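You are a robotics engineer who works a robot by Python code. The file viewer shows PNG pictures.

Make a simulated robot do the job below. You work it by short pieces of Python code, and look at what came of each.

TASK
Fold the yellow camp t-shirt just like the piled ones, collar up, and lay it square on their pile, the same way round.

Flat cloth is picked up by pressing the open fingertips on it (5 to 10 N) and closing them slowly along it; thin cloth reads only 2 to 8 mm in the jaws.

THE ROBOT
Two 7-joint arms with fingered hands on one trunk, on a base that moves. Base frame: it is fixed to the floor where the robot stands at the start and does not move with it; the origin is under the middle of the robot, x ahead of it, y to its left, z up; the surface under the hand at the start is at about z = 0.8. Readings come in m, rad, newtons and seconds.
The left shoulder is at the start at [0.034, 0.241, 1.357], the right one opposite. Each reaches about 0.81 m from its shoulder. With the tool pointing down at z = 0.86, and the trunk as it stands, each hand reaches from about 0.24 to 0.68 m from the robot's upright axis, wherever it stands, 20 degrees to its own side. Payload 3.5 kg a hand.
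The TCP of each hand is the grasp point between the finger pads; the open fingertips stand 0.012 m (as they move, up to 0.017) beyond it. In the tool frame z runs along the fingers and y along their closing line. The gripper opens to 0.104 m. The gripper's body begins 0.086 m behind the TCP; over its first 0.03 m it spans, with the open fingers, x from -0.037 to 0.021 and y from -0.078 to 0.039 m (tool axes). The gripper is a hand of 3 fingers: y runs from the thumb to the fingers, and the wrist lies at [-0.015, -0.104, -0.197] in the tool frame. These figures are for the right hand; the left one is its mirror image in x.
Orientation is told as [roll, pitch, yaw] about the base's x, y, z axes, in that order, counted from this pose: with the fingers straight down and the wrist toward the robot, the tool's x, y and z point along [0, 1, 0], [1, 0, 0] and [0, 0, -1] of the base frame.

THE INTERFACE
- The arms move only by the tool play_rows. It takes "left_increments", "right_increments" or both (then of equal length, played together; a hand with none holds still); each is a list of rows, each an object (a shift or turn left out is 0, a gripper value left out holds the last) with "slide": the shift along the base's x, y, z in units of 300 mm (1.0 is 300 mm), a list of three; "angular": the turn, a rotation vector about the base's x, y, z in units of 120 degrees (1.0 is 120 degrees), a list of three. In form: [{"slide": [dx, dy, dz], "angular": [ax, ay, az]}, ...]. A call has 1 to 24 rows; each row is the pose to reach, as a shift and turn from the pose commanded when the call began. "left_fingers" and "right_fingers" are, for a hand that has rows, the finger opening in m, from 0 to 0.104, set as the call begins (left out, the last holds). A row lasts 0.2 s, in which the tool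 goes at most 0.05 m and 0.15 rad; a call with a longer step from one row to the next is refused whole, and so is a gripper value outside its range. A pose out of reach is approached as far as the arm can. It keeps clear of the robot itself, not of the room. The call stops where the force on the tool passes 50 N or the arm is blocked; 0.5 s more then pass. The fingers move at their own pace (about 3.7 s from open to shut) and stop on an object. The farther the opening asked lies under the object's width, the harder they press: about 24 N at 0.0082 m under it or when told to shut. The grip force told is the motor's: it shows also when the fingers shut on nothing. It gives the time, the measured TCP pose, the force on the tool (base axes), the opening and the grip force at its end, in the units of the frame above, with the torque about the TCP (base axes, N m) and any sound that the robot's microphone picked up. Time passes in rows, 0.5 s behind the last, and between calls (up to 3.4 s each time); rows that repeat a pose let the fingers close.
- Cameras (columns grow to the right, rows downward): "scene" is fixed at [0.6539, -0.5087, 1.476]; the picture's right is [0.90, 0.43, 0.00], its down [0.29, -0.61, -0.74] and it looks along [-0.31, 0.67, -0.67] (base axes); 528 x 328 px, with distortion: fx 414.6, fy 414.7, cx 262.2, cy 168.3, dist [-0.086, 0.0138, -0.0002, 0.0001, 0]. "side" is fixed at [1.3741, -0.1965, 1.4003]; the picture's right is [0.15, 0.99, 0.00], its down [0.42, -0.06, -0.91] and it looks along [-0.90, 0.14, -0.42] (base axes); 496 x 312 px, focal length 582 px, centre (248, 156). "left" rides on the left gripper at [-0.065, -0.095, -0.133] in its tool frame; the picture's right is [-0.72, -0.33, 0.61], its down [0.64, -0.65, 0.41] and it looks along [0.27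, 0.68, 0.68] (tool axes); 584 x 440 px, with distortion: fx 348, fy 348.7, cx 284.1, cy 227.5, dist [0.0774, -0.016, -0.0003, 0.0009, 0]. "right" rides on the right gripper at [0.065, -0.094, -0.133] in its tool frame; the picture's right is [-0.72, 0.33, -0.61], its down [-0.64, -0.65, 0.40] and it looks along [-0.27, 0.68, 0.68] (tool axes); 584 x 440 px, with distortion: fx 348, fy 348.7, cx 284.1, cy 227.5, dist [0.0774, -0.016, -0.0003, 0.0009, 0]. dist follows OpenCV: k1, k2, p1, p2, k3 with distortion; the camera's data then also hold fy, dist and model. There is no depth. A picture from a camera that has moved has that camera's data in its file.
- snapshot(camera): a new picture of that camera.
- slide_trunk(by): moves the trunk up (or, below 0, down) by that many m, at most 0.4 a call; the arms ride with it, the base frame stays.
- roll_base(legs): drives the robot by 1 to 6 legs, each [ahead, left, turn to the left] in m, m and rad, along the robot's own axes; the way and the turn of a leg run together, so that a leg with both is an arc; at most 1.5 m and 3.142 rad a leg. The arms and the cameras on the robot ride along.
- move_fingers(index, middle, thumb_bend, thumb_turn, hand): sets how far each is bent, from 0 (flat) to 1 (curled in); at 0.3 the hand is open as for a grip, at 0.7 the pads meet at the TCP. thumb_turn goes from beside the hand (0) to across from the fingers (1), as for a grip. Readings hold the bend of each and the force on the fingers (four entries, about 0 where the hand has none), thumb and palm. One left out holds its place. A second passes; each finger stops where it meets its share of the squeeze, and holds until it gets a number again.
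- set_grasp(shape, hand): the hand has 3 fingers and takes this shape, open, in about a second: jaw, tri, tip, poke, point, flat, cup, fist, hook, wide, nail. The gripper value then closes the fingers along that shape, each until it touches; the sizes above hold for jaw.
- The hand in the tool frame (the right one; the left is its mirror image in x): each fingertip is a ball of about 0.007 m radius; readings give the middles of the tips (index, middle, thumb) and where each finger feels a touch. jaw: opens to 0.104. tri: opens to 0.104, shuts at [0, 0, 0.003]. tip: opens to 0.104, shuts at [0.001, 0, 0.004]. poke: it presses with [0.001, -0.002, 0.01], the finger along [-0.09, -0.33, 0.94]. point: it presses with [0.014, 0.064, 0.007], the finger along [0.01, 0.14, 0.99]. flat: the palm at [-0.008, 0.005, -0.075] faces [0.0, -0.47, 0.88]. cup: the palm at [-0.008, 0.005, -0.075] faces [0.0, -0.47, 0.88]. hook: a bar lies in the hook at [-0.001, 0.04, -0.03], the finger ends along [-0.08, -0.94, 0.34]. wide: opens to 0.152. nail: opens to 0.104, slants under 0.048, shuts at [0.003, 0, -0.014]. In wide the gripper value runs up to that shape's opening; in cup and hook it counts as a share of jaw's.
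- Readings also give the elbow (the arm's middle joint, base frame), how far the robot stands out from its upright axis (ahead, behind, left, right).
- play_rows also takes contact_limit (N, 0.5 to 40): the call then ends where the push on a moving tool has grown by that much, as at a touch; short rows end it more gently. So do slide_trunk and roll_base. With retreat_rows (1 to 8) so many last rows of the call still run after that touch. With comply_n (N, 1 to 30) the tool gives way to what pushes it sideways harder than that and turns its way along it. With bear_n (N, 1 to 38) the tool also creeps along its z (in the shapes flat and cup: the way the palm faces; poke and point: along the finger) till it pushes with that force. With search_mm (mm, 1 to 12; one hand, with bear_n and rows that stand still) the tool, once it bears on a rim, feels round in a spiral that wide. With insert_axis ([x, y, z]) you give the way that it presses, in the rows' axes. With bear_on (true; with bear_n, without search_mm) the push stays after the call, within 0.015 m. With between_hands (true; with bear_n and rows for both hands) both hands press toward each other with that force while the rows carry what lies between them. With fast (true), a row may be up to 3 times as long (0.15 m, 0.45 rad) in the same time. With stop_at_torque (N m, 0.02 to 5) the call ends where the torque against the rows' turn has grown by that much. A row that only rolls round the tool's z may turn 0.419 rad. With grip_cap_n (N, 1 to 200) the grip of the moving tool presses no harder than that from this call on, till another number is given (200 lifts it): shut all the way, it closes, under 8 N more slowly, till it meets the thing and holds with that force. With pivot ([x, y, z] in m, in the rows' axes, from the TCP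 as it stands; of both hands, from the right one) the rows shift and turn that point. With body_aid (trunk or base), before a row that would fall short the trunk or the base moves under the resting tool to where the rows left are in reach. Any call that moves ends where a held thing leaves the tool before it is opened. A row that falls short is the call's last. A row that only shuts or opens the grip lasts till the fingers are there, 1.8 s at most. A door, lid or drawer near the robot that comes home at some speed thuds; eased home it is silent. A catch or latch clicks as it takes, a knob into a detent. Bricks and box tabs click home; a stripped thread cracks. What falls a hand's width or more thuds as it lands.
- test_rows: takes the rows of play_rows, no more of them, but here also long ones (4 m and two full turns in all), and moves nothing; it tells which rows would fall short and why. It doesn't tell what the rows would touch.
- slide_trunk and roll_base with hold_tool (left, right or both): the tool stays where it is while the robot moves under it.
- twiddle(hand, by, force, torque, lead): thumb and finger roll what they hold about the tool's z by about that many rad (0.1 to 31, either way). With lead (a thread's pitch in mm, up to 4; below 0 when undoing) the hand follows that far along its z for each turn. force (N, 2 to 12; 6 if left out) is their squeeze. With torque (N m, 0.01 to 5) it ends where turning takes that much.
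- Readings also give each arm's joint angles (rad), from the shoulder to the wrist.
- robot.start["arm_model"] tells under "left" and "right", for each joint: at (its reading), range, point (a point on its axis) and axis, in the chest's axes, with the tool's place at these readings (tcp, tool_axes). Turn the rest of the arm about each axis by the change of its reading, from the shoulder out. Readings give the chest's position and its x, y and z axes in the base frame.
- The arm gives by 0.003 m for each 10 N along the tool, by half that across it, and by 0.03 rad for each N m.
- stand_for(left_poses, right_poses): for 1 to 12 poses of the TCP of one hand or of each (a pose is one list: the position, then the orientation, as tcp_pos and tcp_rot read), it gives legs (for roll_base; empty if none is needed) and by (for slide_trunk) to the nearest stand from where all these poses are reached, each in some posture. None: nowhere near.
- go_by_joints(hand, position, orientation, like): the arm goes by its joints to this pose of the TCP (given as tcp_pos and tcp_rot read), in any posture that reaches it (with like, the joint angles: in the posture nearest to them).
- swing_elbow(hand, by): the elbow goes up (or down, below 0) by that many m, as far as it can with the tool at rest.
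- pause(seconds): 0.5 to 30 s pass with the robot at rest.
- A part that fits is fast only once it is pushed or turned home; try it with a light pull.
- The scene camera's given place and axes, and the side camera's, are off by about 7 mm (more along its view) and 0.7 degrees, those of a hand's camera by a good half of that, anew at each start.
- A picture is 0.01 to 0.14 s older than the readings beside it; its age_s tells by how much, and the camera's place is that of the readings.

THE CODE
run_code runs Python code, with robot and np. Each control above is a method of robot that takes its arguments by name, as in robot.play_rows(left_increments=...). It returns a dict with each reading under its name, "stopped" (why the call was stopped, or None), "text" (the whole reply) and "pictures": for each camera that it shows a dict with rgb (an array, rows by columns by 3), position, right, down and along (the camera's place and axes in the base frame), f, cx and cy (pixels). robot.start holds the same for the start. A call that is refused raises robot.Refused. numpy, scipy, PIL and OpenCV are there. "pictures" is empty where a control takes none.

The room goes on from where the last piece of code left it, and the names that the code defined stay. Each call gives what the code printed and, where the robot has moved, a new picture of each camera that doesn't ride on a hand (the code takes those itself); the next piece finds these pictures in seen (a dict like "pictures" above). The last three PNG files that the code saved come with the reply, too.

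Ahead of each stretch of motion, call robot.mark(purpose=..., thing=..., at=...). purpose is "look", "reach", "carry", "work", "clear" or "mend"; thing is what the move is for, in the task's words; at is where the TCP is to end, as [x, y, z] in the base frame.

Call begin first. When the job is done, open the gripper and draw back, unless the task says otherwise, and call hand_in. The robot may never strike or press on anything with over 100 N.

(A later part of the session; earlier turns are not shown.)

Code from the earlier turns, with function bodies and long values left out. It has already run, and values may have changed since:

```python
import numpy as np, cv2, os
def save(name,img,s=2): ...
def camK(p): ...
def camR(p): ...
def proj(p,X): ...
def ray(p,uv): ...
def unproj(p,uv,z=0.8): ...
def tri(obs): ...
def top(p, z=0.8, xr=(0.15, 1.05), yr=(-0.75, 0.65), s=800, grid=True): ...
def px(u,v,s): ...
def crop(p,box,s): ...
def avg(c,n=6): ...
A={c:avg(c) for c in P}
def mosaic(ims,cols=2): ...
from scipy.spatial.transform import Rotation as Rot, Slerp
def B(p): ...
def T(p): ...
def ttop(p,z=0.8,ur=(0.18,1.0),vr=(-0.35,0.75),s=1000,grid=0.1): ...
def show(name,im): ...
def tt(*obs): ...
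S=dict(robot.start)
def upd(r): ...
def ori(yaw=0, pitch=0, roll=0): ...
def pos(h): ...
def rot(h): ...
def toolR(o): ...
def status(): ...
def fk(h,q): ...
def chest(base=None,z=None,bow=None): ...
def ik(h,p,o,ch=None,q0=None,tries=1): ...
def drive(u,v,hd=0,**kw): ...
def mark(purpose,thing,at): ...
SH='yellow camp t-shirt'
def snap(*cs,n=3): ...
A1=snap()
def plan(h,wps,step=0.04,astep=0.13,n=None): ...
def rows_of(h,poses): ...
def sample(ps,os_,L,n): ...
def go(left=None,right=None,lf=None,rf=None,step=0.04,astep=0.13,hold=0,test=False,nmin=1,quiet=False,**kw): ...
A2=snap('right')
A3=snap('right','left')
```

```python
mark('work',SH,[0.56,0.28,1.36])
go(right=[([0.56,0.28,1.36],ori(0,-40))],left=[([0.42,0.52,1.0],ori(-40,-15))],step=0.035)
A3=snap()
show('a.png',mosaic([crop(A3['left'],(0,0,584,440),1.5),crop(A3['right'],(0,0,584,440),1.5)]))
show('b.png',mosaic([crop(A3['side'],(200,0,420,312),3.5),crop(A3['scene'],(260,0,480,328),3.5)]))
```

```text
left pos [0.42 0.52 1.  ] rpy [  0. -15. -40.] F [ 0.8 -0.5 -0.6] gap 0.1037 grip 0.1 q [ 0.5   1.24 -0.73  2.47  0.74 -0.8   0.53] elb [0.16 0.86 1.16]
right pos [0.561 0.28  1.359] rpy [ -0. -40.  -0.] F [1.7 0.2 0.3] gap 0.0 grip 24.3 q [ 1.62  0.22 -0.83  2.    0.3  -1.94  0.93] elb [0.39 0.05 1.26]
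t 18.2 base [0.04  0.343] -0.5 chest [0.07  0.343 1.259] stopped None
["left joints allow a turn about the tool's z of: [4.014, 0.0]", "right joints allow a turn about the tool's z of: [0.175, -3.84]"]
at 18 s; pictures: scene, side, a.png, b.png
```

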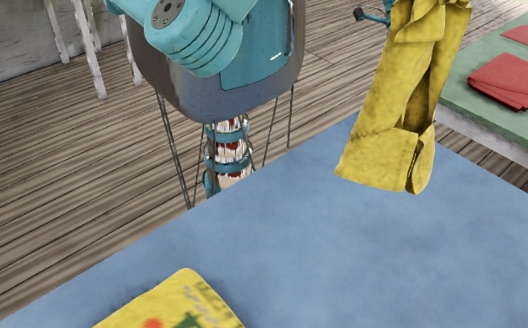

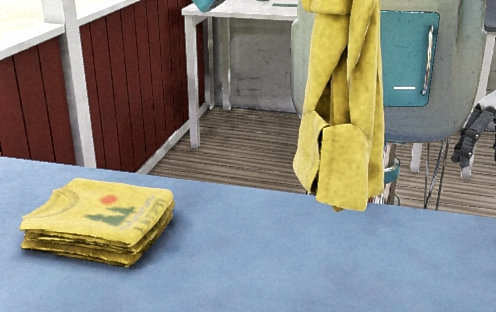

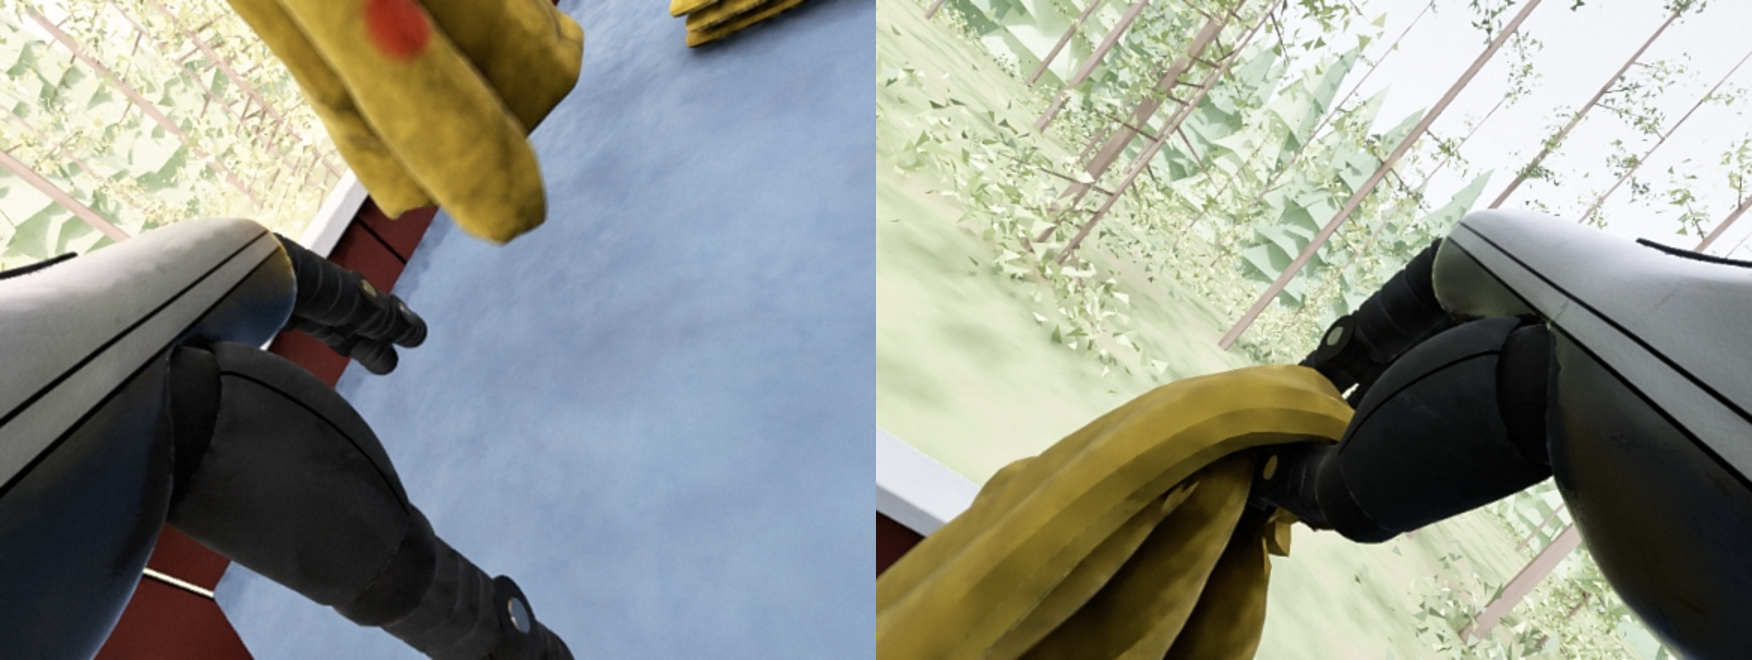

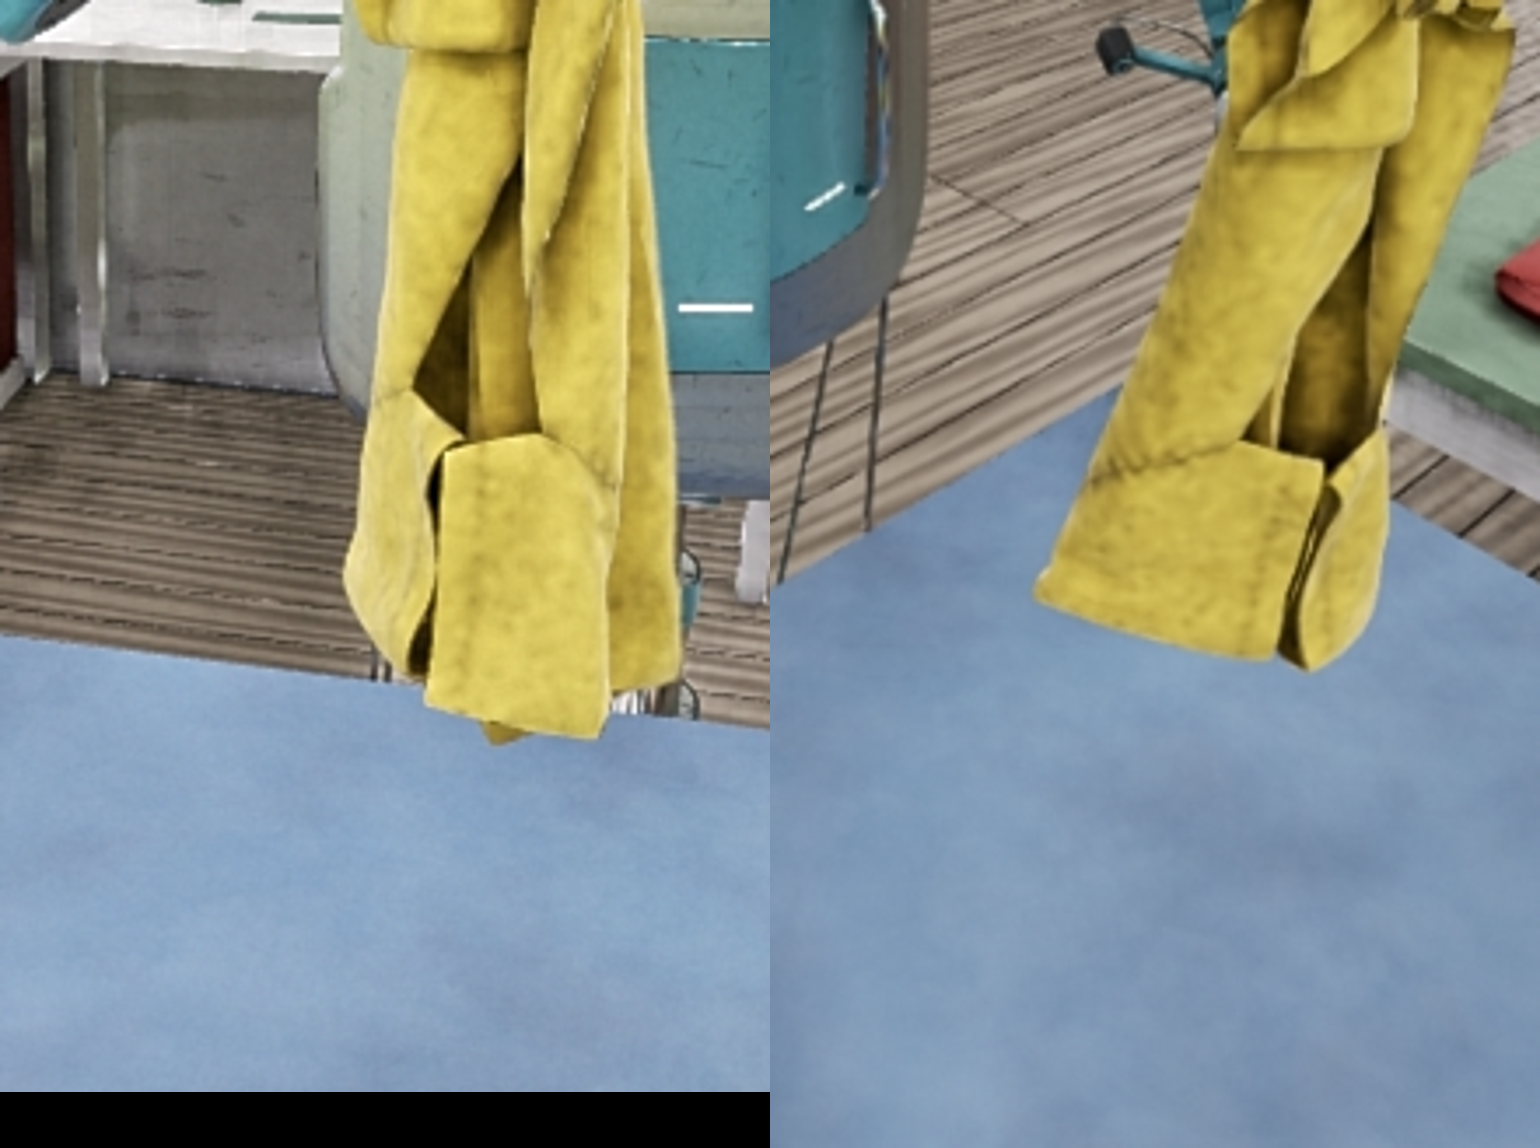

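```python
A4=snap(n=4)
def gcrop(p,box,s,st=20):
    im=np.ascontiguousarray(crop(p,box,s));x0,y0,x1,y1=box
    for x in range(int(np.ceil(x0/st))*st,x1,st):
        c=int((x-x0+.5)*s);cv2.line(im,(c,0),(c,8),(255,0,255),1);cv2.putText(im,str(x),(c-10,22),0,0.45,(255,0,255),1)
        for y in range(int(np.ceil(y0/st))*st,y1,st):
            cv2.circle(im,(c,int((y-y0+.5)*s)),1,(255,0,255),-1)
    for y in range(int(np.ceil(y0/st))*st,y1,st):
        c=int((y-y0+.5)*s);cv2.line(im,(0,c),(8,c),(255,0,255),1);cv2.putText(im,str(y),(10,c+5),0,0.45,(255,0,255),1)
    return im
show('a.png',mosaic([gcrop(A4['side'],(280,80,400,230),6),gcrop(A4['scene'],(325,70,455,220),6)]))
show('b.png',gcrop(A4['left'],(140,0,420,200),4))
```

```text
at 21 s; pictures: a.png, b.png
```

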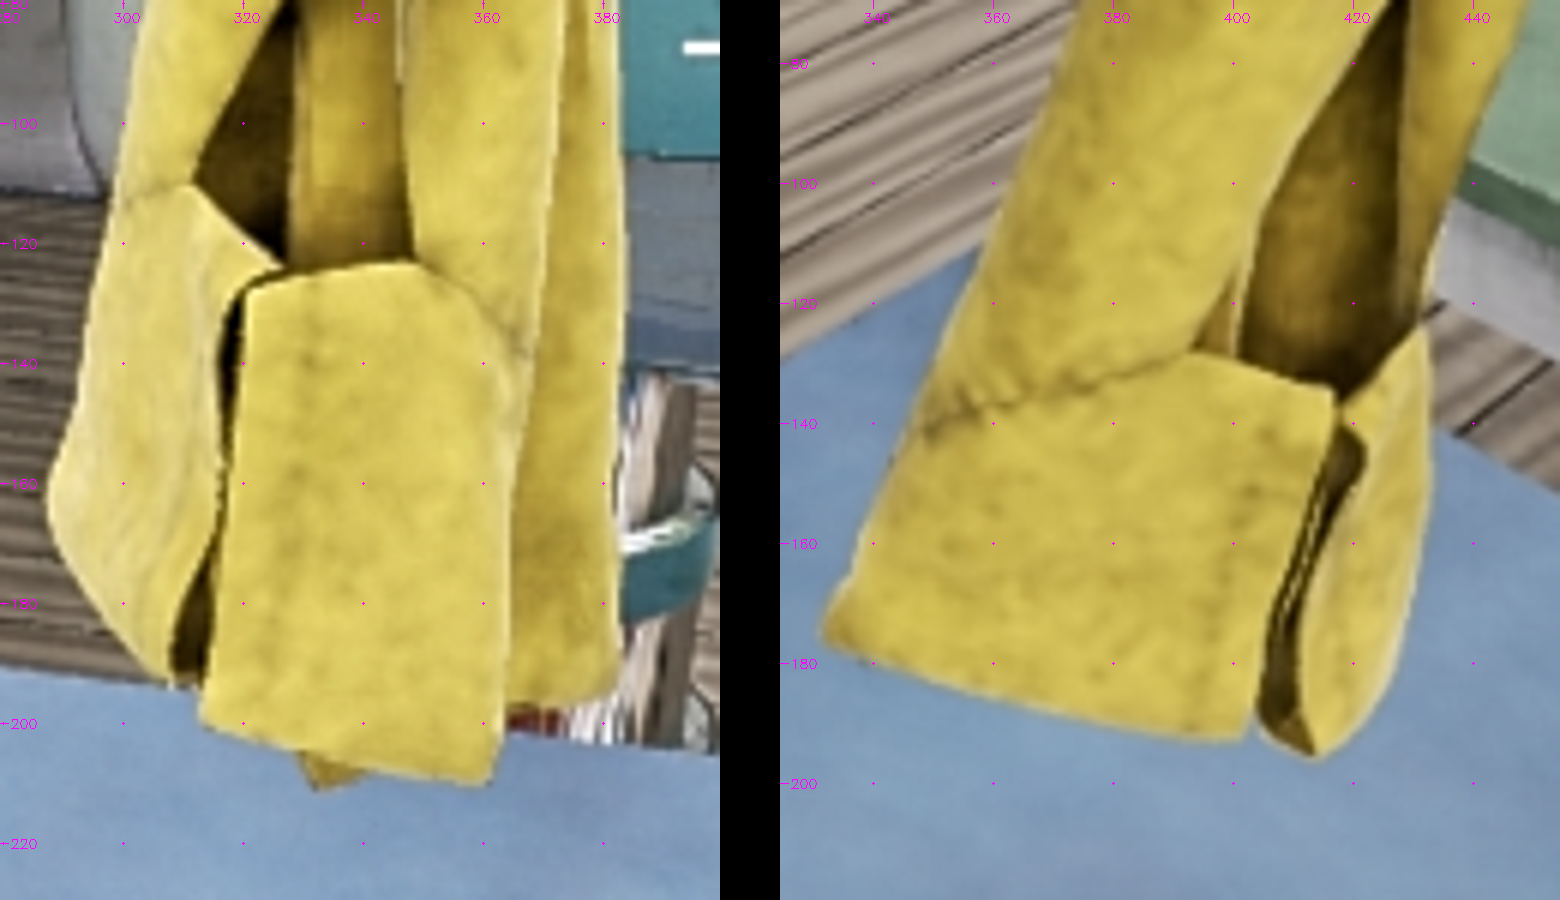

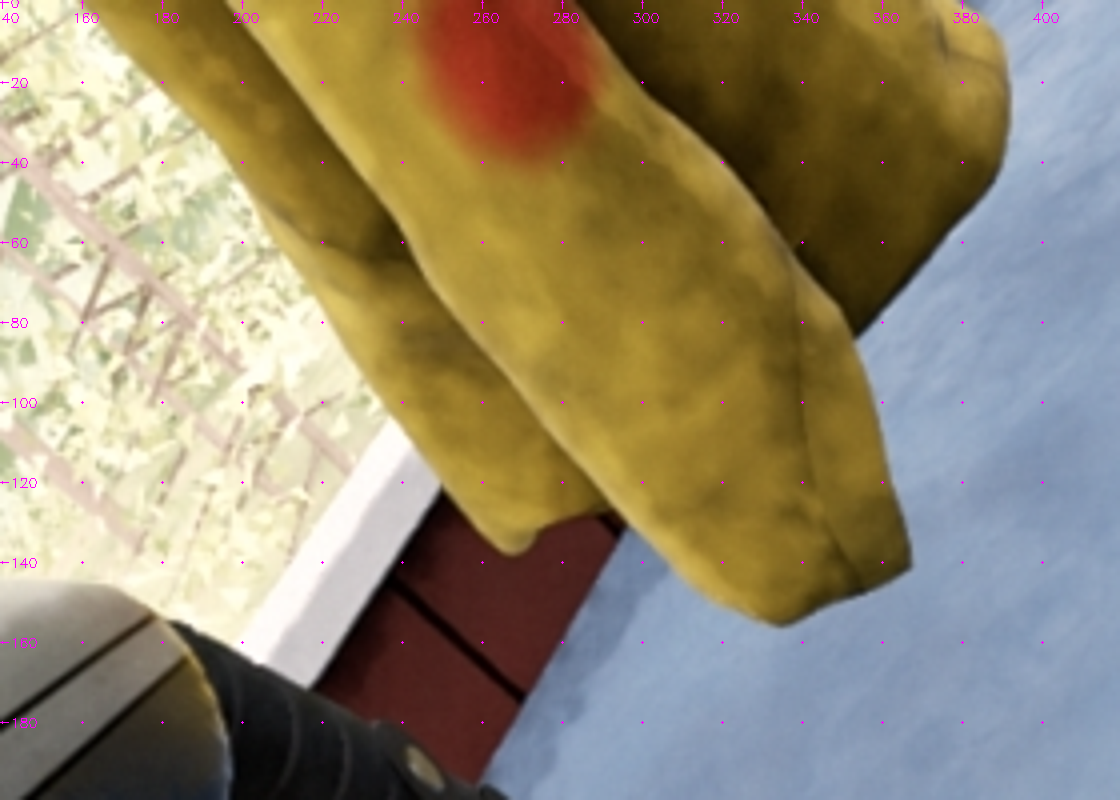

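```python
s_,c_,l_=A4['side'],A4['scene'],A4['left']
print('B armpit',tt((s_,[311,110]),(c_,[393,128])))
print('B cuff up',tt((s_,[326,123]),(c_,[417,134])))
print('B cuff low',tt((s_,[311,193]),(c_,[402,192])))
print('B bend',tt((s_,[288,164]),(c_,[332,176])),tt((s_,[288,164]),(c_,[332,176]),(l_,[390,40])))
print('A armpit',tt((s_,[349,123]),(c_,[431,123])))
print('A cuff up',tt((s_,[321,128]),(c_,[418,137])))
print('A cuff low',tt((s_,[313,199]),(c_,[413,195])))
print('A bend',tt((s_,[360,210]),(l_,[267,137])))
print('sunpleat low',tt((s_,[382,194]),(l_,[335,155])))
print('collar pt',tt((s_,[333,211]),(l_,[367,141])),tt((s_,[362,197]),(l_,[367,141])))
print('sun',[ (z,np.round(T(unproj(l_,[267,12],z))[0],3)) for z in(1.03,1.05,1.07)])
```

```text
B armpit (array([0.565, 0.259, 1.113]), array([0.001, 0.001]))
B cuff up (array([0.592, 0.285, 1.106]), array([0.001, 0.001]))
B cuff low (array([0.603, 0.271, 1.001]), array([0.001, 0.001]))
B bend (array([0.5  , 0.218, 0.995]), array([0.003, 0.003])) (array([0.497, 0.227, 0.981]), array([0.015, 0.007, 0.018]))
A armpit (array([0.594, 0.316, 1.111]), array([0.002, 0.002]))
A cuff up (array([0.597, 0.28 , 1.103]), array([0.003, 0.003]))
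A cuff low (array([0.62 , 0.277, 1.002]), array([0.002, 0.002]))
A bend (array([0.612, 0.343, 0.986]), array([0.002, 0.002]))
sunpleat low (array([0.509, 0.371, 0.961]), array([0.003, 0.003]))
collar pt (array([0.529, 0.305, 0.924]), array([0.012, 0.012])) (array([0.499, 0.341, 0.944]), array([0.005, 0.005]))
sun [(1.03, array([0.847, 0.004, 1.03 ])), (1.05, array([0.692, 0.154, 1.05 ])), (1.07, array([0.537, 0.304, 1.07 ]))]
at 21 s; pictures: none, as the robot has not moved
```

```python
mark('work',SH,[0.37,0.30,0.90])
go(right=[([0.69,0.32,1.25],ori(0,-30)),([0.67,0.32,1.19],ori(0,-25)),([0.52,0.31,1.02],ori(0,-10)),([0.37,0.29,0.90],ori(10,0))],test=True)
go(right=[([0.69,0.32,1.25],ori(0,-30)),([0.67,0.32,1.19],ori(0,-25)),([0.52,0.31,1.02],ori(0,-10)),([0.37,0.29,0.90],ori(10,0))],
   left=[([0.53,0.55,1.0],ori(-35,0))],step=0.03)
A5=snap()
show('a.png',mosaic([crop(A5['left'],(0,0,584,440),1.5),crop(A5['right'],(0,0,584,440),1.5)]))
show('b.png',mosaic([crop(A5['side'],(260,150,496,312),3.5),crop(A5['scene'],(250,130,490,328),3.5)]))
```

```text
every row is in reach
right fingertips at the last pose, as now bent (base frame): [[0.46, 0.122, 0.896], [0.454, 0.103, 0.896], [0.443, 0.12, 0.897]]
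left pos [0.53 0.55 1.  ] rpy [ -0.   0. -35.] F [ 0.3  0.7 -0.6] gap 0.1037 grip 0.0 q [ 0.92  0.9  -0.82  1.96  1.06 -1.22  0.24] elb [0.25 0.81 1.13]
right pos [0.369 0.29  0.9  ] rpy [ 0.  0. 10.] F [ 0.2 -0.4  0.2] gap 0.0 grip 24.1 q [ 0.75  0.5  -1.39  2.32  0.13 -1.72  1.3 ] elb [ 0.26 -0.02  1.04]
t 25.8 base [0.04  0.343] -0.5 chest [0.069 0.343 1.258] stopped None
["left joints allow a turn about the tool's z of: [3.142, -2.618]", "right joints allow a turn about the tool's z of: [0.349, -4.712]"]
at 26 s; pictures: scene, side, a.png, b.png
```

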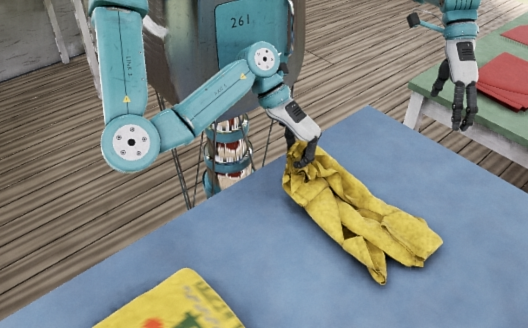

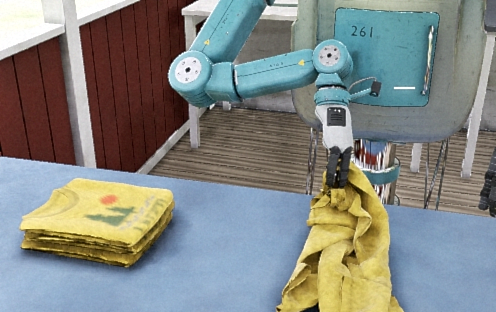

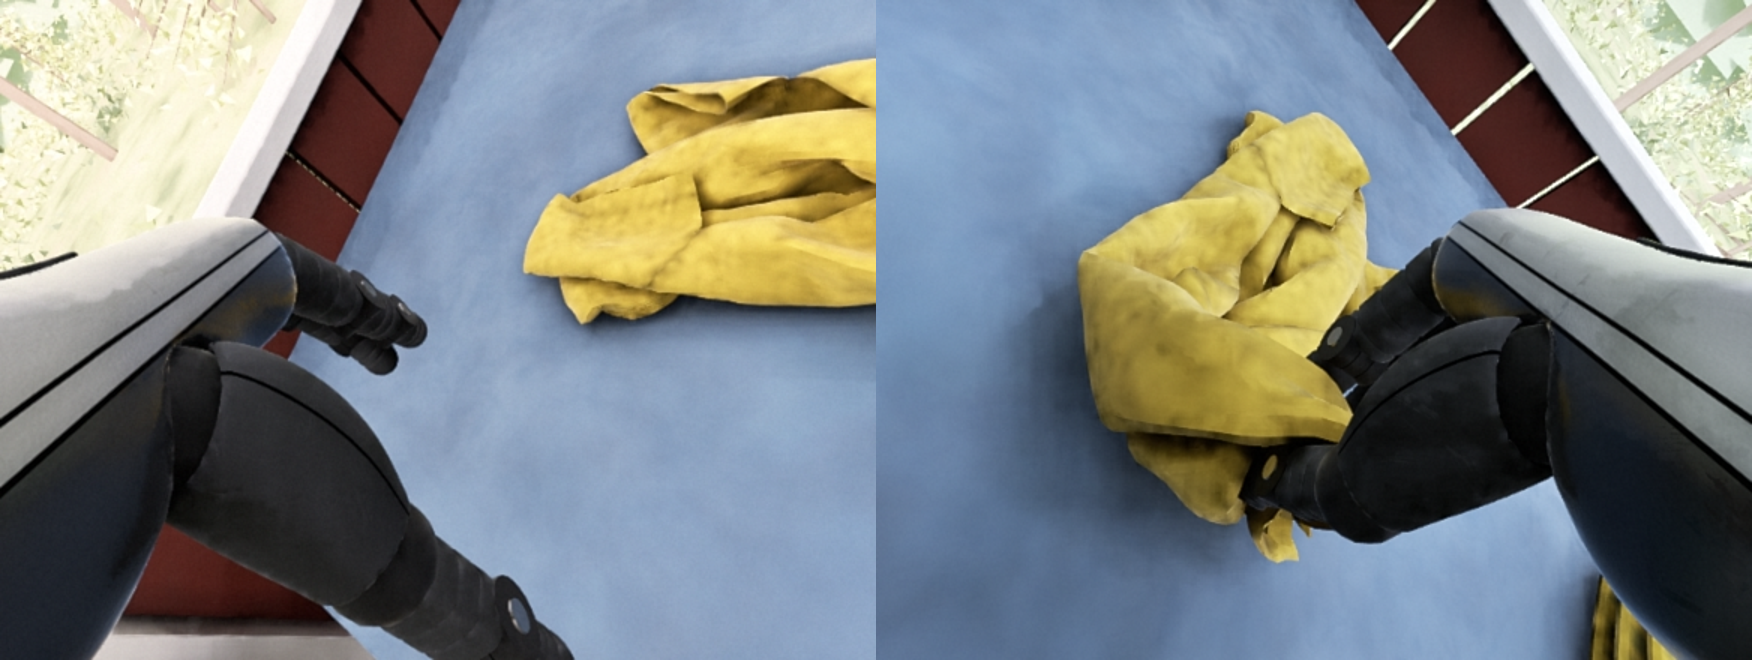

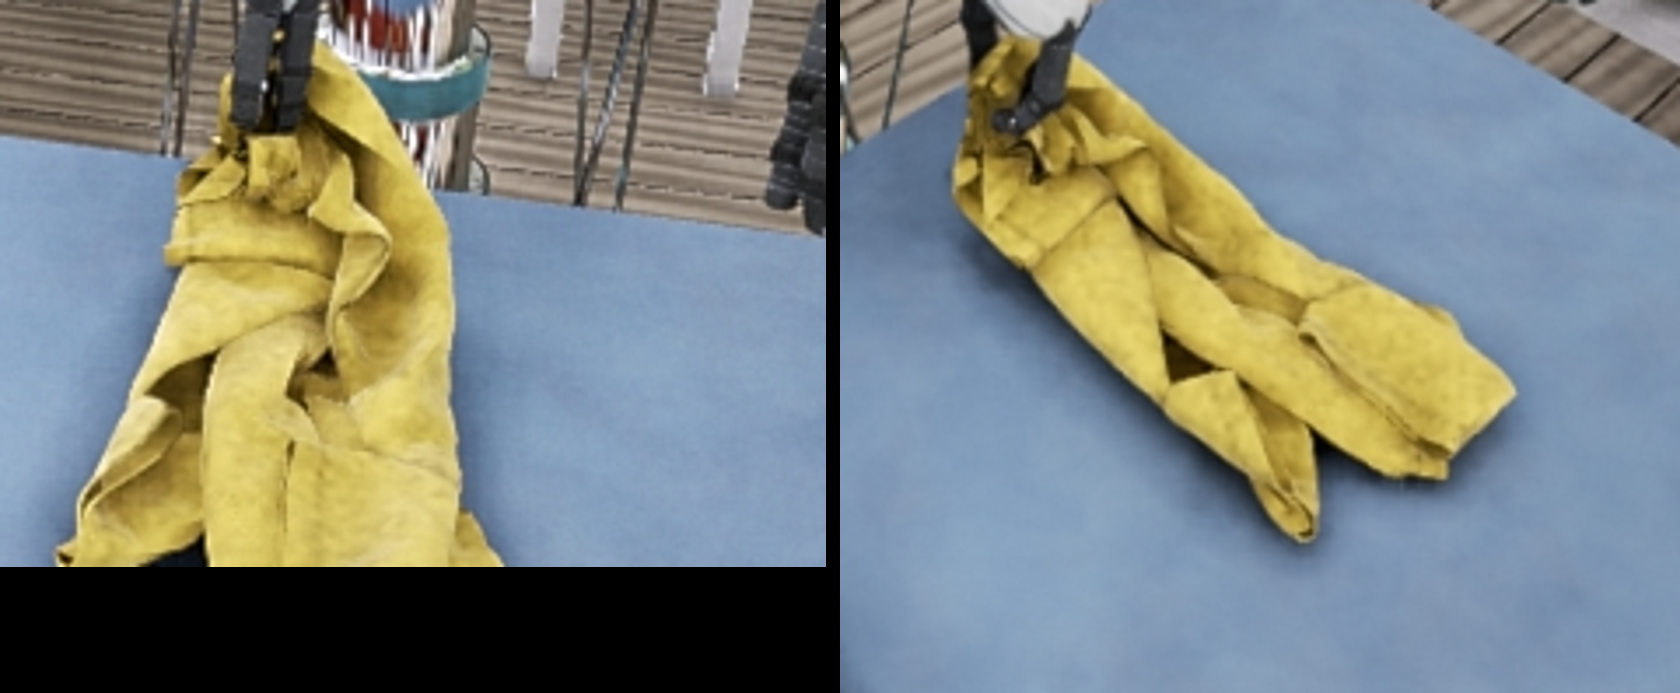

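```python
show('a.png',mosaic([ttop(A5[c],0.825,(0.45,0.85),(0.1,0.5),1600,0.05) for c in ['scene','left','right']],3))
show('b.png',mosaic([gcrop(A5['left'],(335,25,584,230),4),gcrop(A5['scene'],(325,195,455,295),7)]))
```

```text
at 26 s; pictures: a.png, b.png
```

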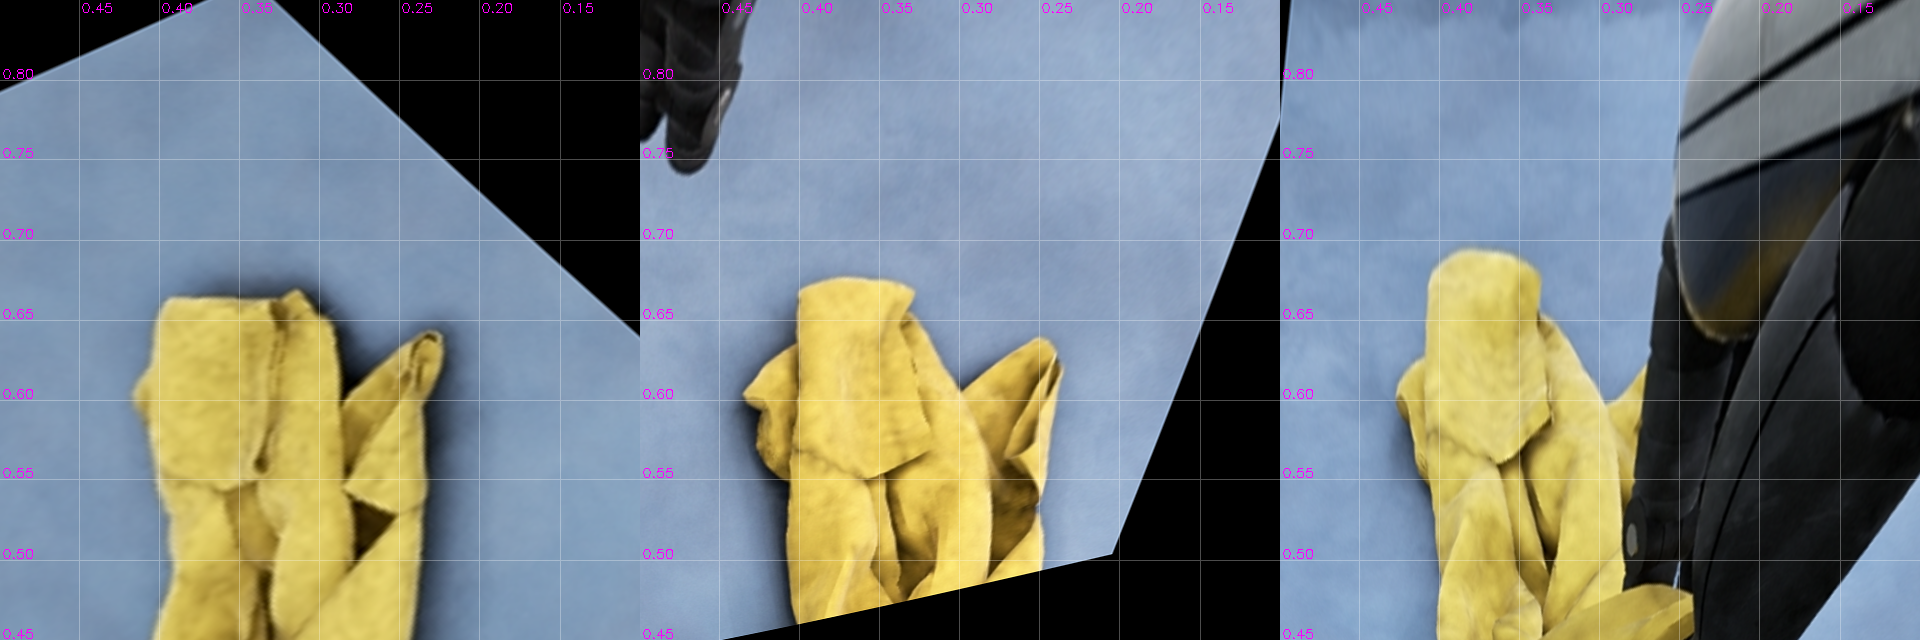

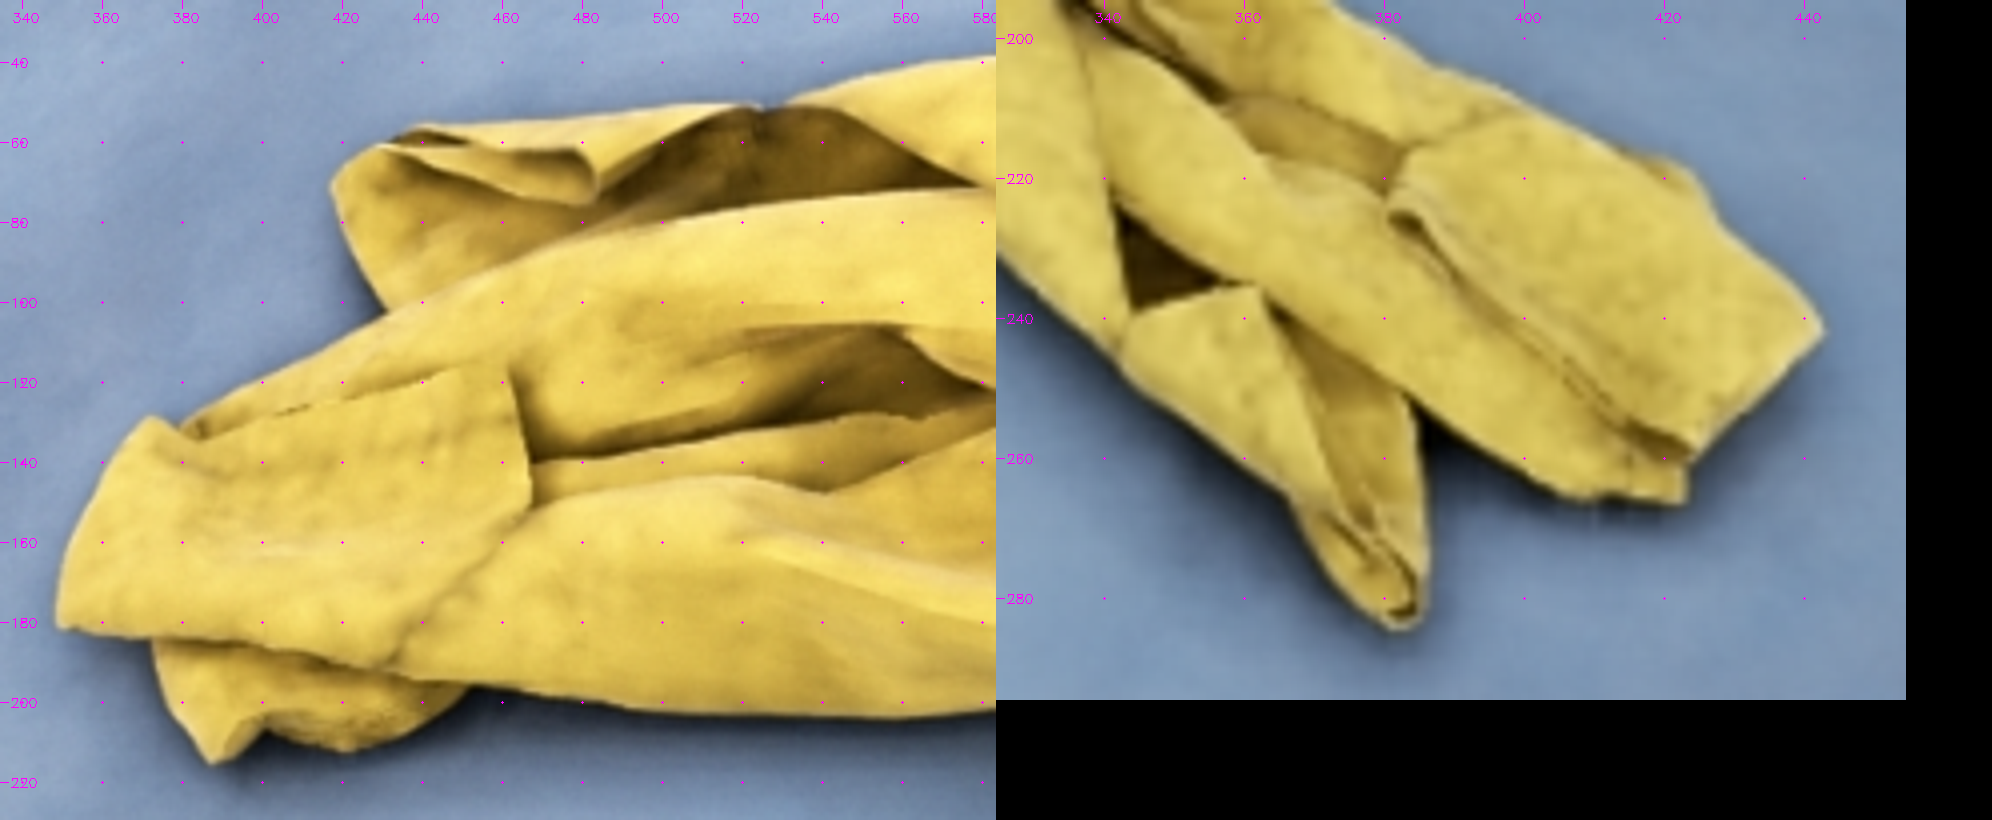

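```python
c_,l_,r_,s_=A5['scene'],A5['left'],A5['right'],A5['side']
print('A bend',tt((c_,[442,241]),(l_,[349,181])))
print('A cuff top',tt((c_,[424,259]),(l_,[372,129])))
print('A cuff low',tt((c_,[381,224]),(l_,[461,115])))
print('A armpit',tt((c_,[384,215]),(l_,[467,151])))
print('B cuff top',tt((c_,[383,283]),(l_,[428,61])),tt((c_,[383,283]),(s_,[260+62/3.5,150+552/3.5])))
print('B cuff low',tt((c_,[362,235]),(l_,[482,76])))
print('B armpit',tt((c_,[343,241]),(l_,[525,52])))
print('B bend',tt((c_,[386,275]),(l_,[417,70])))
mark('clear',SH,[0.42,0.24,0.97])
go(right=[([0.33,0.285,0.855],ori(10,0))],step=0.03,quiet=True)
go(right=[([0.33,0.285,0.857],None)],rf=0.06,hold=2,quiet=True)
mark('reach',SH,[0.62,0.245,0.83])
go(right=[([0.34,0.275,0.93],None),([0.55,0.19,0.94],ori(40,0))],left=[([0.56,0.50,0.98],ori(-40,0)),([0.60,0.44,0.95],ori(-50,0))],lf=0.06)
A6=snap()
show('a.png',mosaic([crop(A6['left'],(0,0,584,440),1.6),crop(A6['right'],(0,0,584,440),1.6)]))
show('b.png',mosaic([ttop(A6[c],0.825,(0.45,0.75),(0.15,0.5),1800,0.05) for c in ['scene','left','right']],3))
```

```text
A bend (array([0.664, 0.399, 0.825]), array([0.004, 0.004]))
A cuff top (array([0.663, 0.33 , 0.827]), array([0.002, 0.002]))
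A cuff low (array([0.56 , 0.328, 0.839]), array([0.002, 0.002]))
A armpit (array([0.546, 0.361, 0.83 ]), array([0.003, 0.003]))
B cuff top (array([0.637, 0.233, 0.817]), array([0.002, 0.002])) (array([0.639, 0.234, 0.816]), array([0.001, 0.001]))
B cuff low (array([0.554, 0.281, 0.836]), array([0.005, 0.005]))
B armpit (array([0.532, 0.249, 0.823]), array([0.003, 0.003]))
B bend (array([0.637, 0.249, 0.825]), array([0.003, 0.003]))
left pos [0.545 0.525 0.99 ] rpy [ -0.   0. -38.] F [ 0.3  0.8 -0.1] gap 0.0697 grip 3.6 q [ 0.95  0.81 -0.86  1.88  1.04 -1.21  0.2 ] elb [0.27 0.79 1.12]
right pos [0.331 0.285 0.856] rpy [ 0.  0. 10.] F [-0.4  0.1  0.3] gap 0.0598 grip 0.1 q [ 0.63  0.54 -1.5   2.3  -0.05 -1.65  1.35] elb [ 0.23 -0.03  1.02]
t 29.1 base [0.04  0.343] -0.5 chest [0.069 0.343 1.258] stopped None
["right hand out of reach, approached as far as the arm can: row 1 (row 1: the arm would meet the robot's body; short by 0.038 m and 0.0 rad)", "left joints allow a turn about the tool's z of: [2.967, -2.793]", "right joints allow a turn about the tool's z of: [0.0, -5.236]"]
at 29 s; pictures: scene, side, a.png, b.png
```

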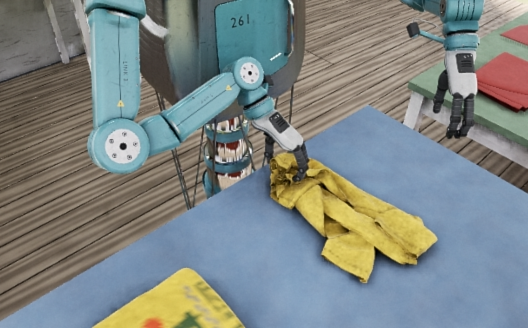

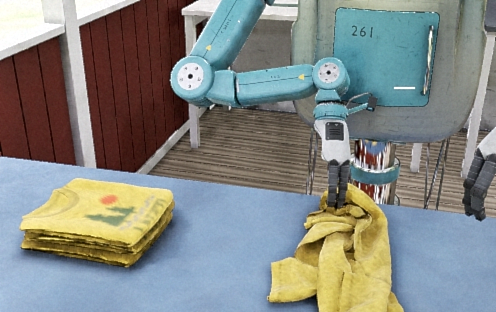

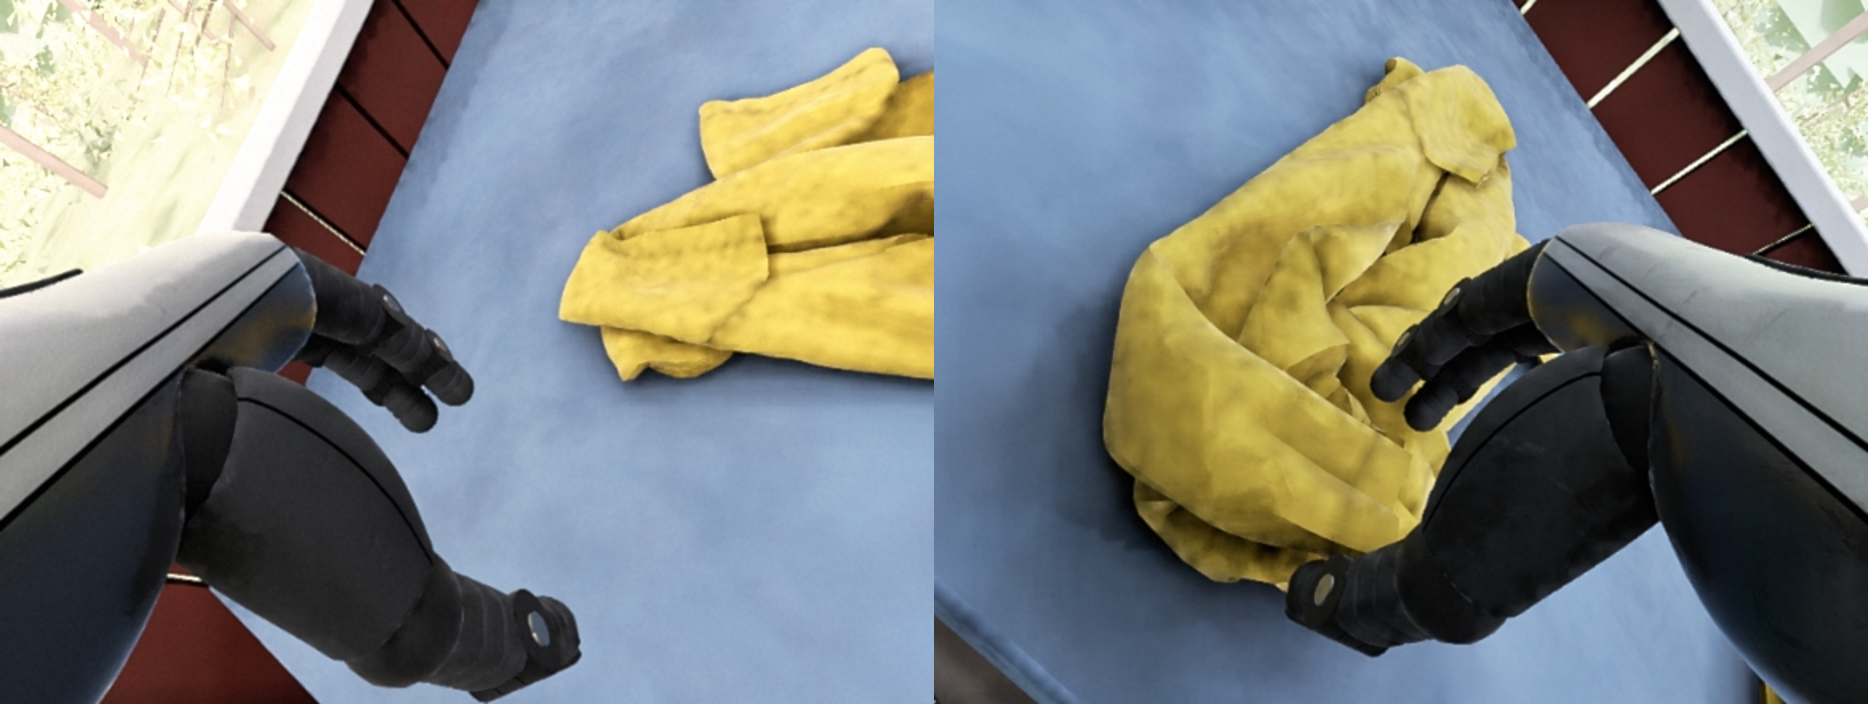

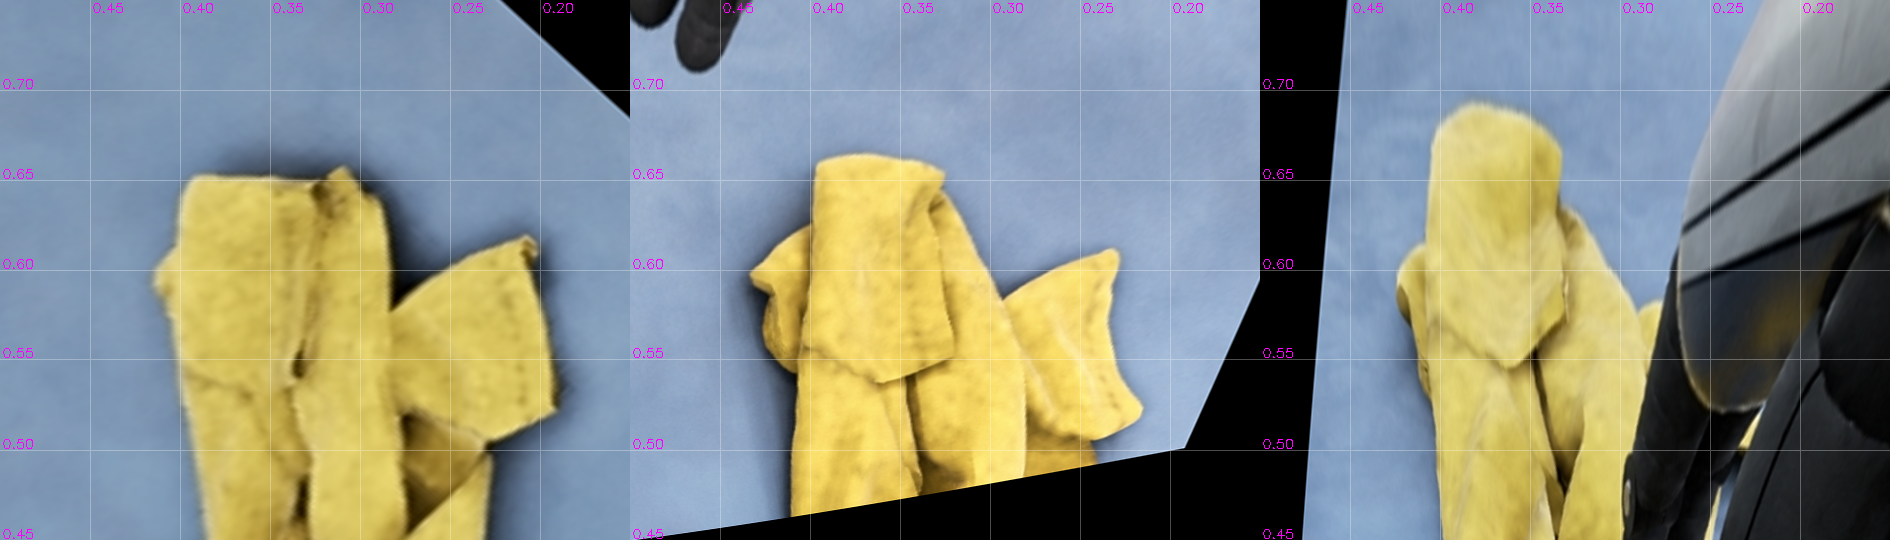

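```python
mark('reach',SH,[0.59,0.235,0.815])
wr=[([0.375,0.25,0.915],ori(15,0)),([0.47,0.20,0.93],ori(15,0)),([0.565,0.18,0.90],ori(15,0))]
wl=[([0.58,0.48,0.97],ori(-48,0)),([0.61,0.42,0.94],ori(-60,0)),([0.63,0.37,0.90],ori(-70,0))]
r=go(right=wr,left=wl,test=True)
if 'every row is in reach' in r['text']:
    go(right=wr,left=wl,lf=0.045)
    A6=snap()
    show('a.png',mosaic([crop(A6['left'],(0,0,584,440),1.6),crop(A6['right'],(0,0,584,440),1.6)]))
    show('b.png',mosaic([ttop(A6[c],0.825,(0.45,0.75),(0.15,0.5),1800,0.05) for c in ['scene','left','right']],3))
```

```text
every row is in reach
left fingertips at the last pose, as now bent (base frame): [[0.718, 0.047, 0.896], [0.734, 0.043, 0.896], [0.728, 0.123, 0.897]]
right fingertips at the last pose, as now bent (base frame): [[0.627, -0.063, 0.896], [0.624, -0.08, 0.896], [0.552, -0.057, 0.897]]
left pos [0.63 0.37 0.9 ] rpy [  0.  -0. -70.] F [ 0.2  0.3 -0.4] gap 0.0452 grip 0.0 q [ 1.14  0.14 -0.98  0.84  1.3  -1.06 -0.78] elb [0.36 0.6  1.12]
right pos [0.565 0.18  0.901] rpy [ 0. -1. 15.] F [ 0.3 -0.6  0.1] gap 0.0598 grip 0.1 q [ 0.98  0.72 -1.2   1.77  0.61 -1.08  0.81] elb [ 0.29 -0.08  1.11]
t 31.4 base [0.04  0.343] -0.5 chest [0.069 0.343 1.259] stopped None
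["left joints allow a turn about the tool's z of: [0.175, -2.269]", "right joints allow a turn about the tool's z of: [2.618, -2.094]"]
at 31 s; pictures: scene, side, a.png, b.png
```

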